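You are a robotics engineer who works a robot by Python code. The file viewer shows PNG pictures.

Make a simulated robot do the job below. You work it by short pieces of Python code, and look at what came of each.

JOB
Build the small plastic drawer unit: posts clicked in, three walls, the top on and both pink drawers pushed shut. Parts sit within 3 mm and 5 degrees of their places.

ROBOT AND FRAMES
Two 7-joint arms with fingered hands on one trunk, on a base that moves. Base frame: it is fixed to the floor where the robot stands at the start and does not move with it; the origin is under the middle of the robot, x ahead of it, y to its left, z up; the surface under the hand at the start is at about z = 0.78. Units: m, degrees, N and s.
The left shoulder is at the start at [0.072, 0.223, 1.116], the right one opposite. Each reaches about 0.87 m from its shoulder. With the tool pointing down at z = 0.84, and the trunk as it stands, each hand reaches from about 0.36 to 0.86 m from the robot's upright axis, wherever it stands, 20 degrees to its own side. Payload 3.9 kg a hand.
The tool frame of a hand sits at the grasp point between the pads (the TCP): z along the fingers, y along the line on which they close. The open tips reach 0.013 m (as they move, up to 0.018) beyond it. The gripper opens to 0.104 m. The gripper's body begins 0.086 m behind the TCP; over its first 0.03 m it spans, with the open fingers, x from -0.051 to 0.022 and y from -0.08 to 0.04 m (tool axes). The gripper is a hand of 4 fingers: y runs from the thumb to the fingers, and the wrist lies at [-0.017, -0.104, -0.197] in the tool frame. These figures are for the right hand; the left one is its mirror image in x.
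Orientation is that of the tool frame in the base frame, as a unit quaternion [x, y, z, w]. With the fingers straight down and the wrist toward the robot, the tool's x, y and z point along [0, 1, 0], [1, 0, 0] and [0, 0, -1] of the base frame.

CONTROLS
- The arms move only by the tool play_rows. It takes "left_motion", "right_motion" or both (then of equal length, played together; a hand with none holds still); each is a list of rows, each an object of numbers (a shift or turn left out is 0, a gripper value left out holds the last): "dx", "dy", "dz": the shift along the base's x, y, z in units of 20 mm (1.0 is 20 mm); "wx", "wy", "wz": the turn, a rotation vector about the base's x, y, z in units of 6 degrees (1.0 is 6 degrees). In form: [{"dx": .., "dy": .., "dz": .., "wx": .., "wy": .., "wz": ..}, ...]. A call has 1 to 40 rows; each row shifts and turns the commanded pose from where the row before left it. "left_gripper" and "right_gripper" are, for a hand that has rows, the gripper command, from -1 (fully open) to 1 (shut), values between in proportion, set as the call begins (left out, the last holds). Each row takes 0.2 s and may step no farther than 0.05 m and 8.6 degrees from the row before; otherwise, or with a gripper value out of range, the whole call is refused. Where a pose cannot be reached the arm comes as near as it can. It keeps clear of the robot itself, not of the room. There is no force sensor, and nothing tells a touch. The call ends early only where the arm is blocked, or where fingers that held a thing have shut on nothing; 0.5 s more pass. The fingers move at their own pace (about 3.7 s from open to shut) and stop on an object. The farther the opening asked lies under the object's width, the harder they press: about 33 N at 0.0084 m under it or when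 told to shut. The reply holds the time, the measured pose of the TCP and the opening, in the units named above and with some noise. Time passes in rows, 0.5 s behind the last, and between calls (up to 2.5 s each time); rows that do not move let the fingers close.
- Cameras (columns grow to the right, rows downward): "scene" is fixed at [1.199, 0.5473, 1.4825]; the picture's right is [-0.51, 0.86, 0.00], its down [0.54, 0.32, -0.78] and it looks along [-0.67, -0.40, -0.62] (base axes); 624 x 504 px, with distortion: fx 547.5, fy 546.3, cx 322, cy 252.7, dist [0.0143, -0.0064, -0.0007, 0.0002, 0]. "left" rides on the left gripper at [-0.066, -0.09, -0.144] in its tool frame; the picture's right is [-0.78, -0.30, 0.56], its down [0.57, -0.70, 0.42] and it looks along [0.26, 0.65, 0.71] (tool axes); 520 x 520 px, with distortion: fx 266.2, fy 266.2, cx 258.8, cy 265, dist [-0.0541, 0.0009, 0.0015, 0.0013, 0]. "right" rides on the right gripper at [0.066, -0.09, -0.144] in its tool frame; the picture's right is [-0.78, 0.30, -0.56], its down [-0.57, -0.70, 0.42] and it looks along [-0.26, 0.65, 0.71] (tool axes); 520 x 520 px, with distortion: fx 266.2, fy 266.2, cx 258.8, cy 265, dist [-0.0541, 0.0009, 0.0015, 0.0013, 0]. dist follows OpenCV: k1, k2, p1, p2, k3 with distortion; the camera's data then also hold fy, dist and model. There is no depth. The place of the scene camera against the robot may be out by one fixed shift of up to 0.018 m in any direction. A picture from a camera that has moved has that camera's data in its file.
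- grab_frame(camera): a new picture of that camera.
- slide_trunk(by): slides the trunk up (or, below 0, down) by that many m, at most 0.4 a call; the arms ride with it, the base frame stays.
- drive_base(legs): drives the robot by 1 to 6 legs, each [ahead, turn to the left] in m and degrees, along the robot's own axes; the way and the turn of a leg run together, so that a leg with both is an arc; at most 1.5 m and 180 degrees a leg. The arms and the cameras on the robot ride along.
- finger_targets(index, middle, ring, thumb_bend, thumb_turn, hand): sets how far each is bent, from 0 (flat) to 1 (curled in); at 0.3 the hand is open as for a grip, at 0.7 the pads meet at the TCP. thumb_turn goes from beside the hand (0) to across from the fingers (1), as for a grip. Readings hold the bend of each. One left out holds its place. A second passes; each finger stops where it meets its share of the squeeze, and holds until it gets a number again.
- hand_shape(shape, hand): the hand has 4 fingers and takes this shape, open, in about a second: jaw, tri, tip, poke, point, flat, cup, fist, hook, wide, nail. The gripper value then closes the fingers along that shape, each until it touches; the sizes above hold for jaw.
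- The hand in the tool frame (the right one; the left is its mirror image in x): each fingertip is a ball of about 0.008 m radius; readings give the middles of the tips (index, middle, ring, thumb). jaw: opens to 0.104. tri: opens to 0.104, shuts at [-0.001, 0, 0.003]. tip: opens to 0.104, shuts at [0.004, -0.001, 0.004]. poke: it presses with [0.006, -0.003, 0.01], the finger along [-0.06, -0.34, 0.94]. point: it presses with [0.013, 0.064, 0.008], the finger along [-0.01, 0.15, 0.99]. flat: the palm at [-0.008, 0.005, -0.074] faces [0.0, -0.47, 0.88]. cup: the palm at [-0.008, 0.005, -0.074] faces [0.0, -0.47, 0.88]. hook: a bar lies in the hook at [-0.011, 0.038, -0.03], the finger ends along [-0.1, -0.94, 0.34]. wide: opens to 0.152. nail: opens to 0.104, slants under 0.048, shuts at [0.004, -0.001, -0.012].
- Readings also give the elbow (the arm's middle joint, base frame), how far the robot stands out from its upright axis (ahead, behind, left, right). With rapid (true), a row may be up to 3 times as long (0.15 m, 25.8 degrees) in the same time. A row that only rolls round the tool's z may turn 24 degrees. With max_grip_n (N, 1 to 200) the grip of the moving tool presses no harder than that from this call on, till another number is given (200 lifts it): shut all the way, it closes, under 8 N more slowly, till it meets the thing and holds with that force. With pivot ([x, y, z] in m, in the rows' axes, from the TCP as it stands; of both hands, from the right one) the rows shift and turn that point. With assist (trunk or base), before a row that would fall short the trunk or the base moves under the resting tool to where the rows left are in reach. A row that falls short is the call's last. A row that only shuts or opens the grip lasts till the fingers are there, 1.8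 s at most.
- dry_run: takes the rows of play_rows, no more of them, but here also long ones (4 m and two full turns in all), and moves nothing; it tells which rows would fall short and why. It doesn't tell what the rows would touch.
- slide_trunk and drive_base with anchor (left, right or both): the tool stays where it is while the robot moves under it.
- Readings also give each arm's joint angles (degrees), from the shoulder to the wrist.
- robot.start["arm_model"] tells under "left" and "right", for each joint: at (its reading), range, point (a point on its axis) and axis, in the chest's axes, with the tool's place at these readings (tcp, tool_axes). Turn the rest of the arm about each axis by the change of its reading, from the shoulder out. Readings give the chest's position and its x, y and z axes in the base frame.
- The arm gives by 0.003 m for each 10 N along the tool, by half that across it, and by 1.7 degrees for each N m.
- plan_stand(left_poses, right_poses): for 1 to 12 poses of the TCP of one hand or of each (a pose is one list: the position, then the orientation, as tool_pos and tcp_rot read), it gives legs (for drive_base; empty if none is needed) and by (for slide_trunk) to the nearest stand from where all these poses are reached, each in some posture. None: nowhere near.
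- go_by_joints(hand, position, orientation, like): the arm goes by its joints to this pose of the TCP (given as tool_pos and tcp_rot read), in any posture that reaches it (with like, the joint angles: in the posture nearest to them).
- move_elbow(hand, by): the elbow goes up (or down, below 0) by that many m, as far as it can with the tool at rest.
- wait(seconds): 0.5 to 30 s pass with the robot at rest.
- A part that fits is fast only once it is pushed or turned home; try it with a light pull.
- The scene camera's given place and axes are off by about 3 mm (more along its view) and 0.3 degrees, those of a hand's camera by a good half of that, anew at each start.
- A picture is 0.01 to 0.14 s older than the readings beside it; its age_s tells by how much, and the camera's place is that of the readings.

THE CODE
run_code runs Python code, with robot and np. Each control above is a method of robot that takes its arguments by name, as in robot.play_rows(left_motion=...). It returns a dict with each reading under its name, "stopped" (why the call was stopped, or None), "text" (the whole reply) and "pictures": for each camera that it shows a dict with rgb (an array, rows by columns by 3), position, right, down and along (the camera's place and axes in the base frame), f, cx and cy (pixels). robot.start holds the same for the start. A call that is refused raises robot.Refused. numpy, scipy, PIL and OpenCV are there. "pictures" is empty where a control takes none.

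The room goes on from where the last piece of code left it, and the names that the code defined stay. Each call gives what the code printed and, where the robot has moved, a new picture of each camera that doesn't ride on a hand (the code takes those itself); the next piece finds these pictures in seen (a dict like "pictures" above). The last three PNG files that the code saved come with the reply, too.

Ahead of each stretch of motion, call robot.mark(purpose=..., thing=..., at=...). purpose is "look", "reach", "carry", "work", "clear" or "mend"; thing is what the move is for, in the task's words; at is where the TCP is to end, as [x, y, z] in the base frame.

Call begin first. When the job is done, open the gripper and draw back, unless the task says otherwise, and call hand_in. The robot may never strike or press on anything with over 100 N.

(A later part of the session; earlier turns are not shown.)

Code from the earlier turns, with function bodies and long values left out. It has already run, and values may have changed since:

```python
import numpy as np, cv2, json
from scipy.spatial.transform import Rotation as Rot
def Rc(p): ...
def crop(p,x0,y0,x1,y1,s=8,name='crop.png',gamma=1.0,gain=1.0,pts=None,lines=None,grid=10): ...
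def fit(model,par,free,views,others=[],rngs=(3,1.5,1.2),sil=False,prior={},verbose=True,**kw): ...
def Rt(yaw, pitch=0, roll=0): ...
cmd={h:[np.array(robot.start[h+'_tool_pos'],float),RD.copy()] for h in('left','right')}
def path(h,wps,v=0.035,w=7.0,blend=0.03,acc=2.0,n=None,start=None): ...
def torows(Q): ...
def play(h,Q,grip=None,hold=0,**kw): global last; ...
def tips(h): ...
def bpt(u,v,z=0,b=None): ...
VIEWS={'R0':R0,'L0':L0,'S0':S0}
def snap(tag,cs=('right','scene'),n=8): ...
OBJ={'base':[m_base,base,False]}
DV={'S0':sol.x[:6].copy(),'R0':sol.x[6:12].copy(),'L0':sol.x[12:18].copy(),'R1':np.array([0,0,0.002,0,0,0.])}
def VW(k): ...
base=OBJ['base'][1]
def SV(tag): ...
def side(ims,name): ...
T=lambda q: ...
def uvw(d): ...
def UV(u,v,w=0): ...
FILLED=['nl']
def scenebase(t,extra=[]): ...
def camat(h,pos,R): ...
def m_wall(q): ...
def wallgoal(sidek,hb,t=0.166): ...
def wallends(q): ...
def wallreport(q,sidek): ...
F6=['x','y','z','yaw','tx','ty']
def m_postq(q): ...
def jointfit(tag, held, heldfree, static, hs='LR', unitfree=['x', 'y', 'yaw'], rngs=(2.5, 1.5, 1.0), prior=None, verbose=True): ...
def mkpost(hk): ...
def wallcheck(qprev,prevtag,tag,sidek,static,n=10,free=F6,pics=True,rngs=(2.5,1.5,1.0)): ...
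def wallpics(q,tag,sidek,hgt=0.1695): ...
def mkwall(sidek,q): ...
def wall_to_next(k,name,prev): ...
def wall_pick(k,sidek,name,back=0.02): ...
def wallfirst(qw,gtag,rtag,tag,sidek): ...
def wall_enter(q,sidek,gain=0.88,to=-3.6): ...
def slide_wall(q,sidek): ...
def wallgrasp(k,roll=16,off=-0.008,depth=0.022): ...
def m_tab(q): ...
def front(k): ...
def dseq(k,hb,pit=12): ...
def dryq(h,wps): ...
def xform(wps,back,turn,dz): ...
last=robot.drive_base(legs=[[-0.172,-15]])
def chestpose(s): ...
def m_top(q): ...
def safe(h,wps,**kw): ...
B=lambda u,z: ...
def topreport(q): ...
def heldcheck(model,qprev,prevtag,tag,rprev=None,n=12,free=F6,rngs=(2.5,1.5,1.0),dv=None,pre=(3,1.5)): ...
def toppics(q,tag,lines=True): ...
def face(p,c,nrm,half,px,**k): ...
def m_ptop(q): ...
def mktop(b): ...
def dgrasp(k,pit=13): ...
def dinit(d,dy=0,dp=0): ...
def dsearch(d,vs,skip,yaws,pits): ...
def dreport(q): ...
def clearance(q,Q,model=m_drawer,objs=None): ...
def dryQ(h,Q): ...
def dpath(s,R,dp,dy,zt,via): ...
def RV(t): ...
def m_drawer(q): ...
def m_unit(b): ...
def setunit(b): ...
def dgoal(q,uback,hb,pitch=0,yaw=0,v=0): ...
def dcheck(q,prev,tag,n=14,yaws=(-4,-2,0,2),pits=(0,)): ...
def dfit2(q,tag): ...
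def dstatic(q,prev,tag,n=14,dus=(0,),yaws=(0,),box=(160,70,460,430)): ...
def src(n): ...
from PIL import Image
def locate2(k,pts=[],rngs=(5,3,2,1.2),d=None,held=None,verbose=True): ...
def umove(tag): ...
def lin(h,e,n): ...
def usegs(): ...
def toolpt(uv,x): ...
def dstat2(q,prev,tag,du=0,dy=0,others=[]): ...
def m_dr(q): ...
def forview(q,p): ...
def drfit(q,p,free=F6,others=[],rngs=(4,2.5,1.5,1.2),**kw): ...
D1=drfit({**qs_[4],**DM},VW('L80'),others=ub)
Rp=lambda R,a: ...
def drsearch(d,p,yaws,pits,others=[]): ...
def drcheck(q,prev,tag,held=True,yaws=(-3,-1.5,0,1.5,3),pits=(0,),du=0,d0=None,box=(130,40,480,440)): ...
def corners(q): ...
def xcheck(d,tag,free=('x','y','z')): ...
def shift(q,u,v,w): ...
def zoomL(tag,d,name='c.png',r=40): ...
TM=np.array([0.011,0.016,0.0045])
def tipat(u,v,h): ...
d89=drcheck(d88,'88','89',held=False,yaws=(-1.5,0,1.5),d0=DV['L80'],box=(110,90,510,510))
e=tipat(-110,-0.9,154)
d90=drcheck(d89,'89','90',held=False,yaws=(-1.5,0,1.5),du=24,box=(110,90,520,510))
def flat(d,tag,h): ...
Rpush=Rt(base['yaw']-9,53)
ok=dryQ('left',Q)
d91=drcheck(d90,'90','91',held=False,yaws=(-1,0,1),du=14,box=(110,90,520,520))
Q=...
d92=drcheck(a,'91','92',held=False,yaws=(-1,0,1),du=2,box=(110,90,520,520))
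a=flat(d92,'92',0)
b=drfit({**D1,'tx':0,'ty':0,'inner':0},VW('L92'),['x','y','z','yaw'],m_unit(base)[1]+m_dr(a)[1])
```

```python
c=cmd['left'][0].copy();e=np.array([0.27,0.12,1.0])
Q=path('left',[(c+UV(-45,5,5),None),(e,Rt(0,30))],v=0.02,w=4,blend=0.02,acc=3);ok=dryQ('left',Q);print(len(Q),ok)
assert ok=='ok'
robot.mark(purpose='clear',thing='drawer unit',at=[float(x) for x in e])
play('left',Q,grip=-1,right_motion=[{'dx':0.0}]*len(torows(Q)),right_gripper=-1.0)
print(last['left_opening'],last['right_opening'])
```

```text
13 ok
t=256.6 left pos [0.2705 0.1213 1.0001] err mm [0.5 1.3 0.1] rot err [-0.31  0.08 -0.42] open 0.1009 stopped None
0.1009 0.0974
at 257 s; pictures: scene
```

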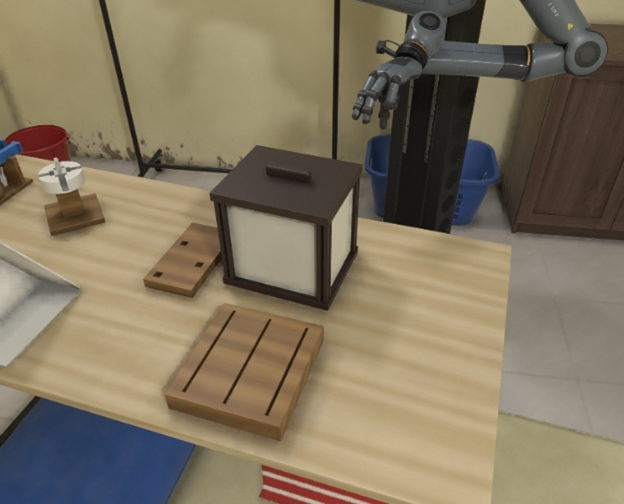

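```python
snap('93',n=12,cs=('left','scene','right'));umove('93')
DV['R93']=np.r_[VW('R80')['position']-VIEWS['R93']['position'],Rot.from_matrix(Rc(VW('R80')).T@Rc(VIEWS['R93'])).as_rotvec()]
t=fit(m_top,OBJ['Utop'][1],F6,[SV('93'),VW('R93')],[],sil=True,rngs=(2,1.2));print('top off',uvw(T(t)-T(OBJ['Utop'][1])))
side([crop(VW('R93'),105,75,265,235,6,None,gamma=0.6,grid=0),crop(VW('L93'),200,60,520,380,3,None,gamma=0.55,grid=0)],'a.png')
p0=robot.start['pictures']['scene']
side([Image.fromarray(np.asarray(p0['rgb']).astype(np.uint8)).resize((936,756)),Image.fromarray(np.asarray(VIEWS['S93']['rgb']).astype(np.uint8)).resize((936,756))],'b.png')
print([k for k in VIEWS if k[0]=='S'][:4])
FILLED_=FILLED
b0=None
for k in ('base0','B0','b00'):
    if k in globals(): print(k,globals()[k])
```

```text
unit 0.5162 0.0855 10.58 moved [ 0. -0.  0.]
x=0.5168(0.0002) y=0.0850(0.0001) z=0.9839(0.0001) yaw=10.6014(0.0850) tx=0.0514(0.0599) ty=0.0163(0.0513) [169, 135] med 0.15
top off [ 0.45 -0.55  0.16]
['S0', 'S1', 'S2', 'S3']
at 277 s; pictures: a.png, b.png
```

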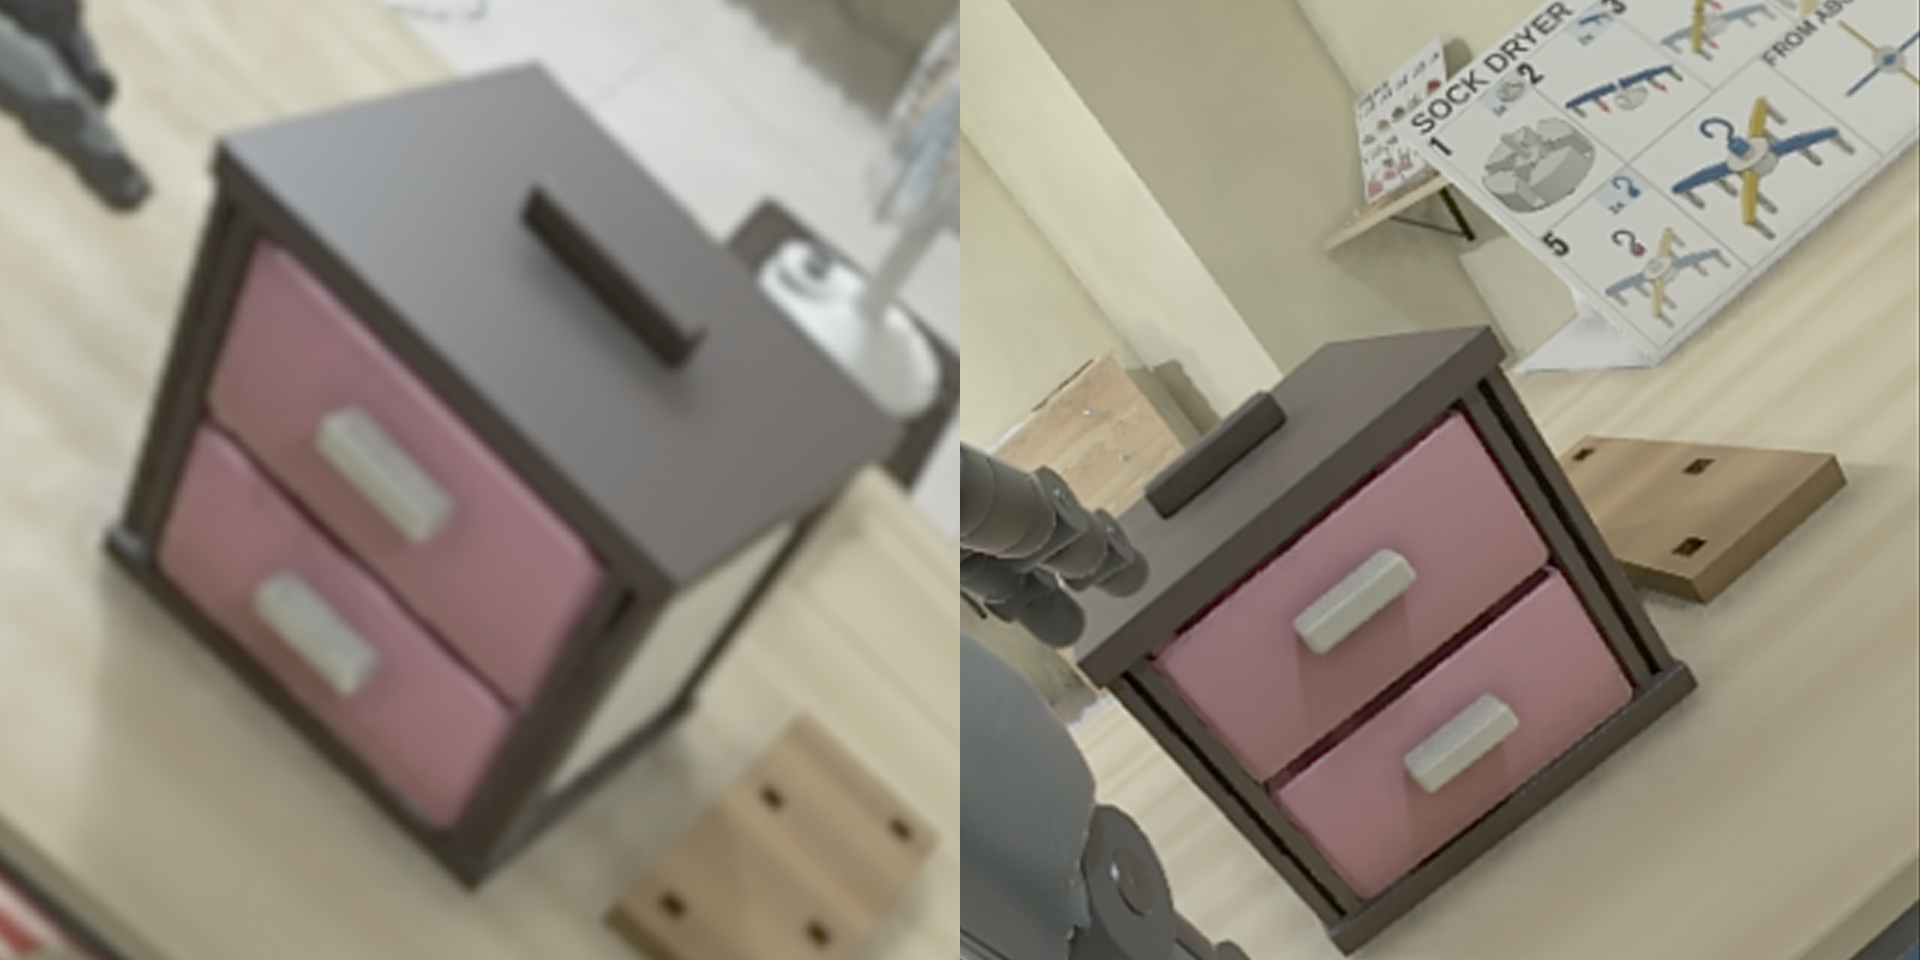

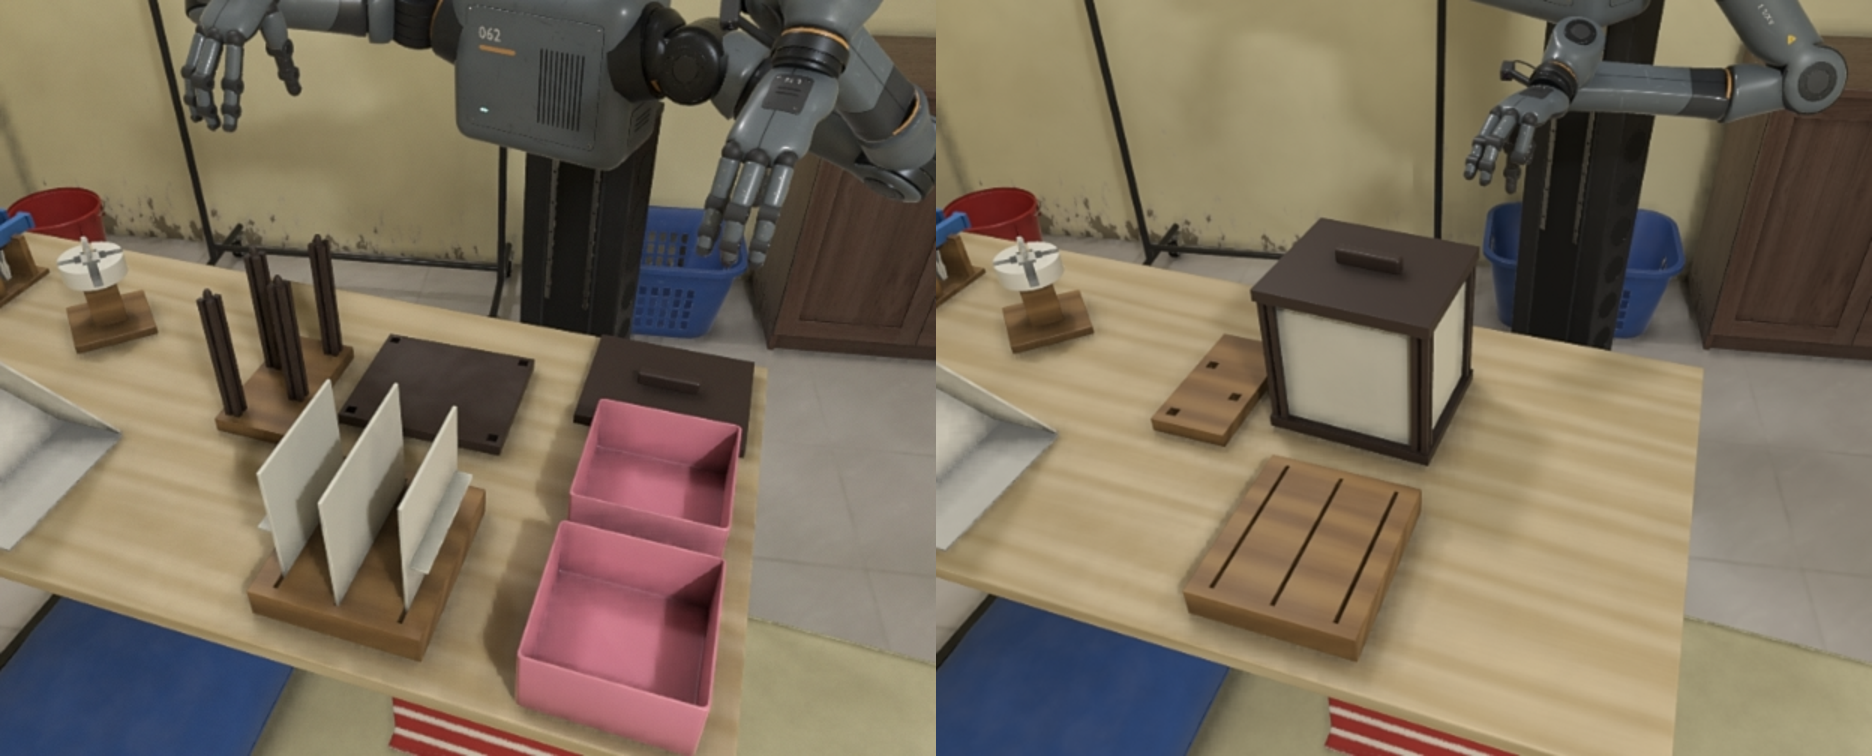

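Request:
hand_in()

```text
Handed in.
```

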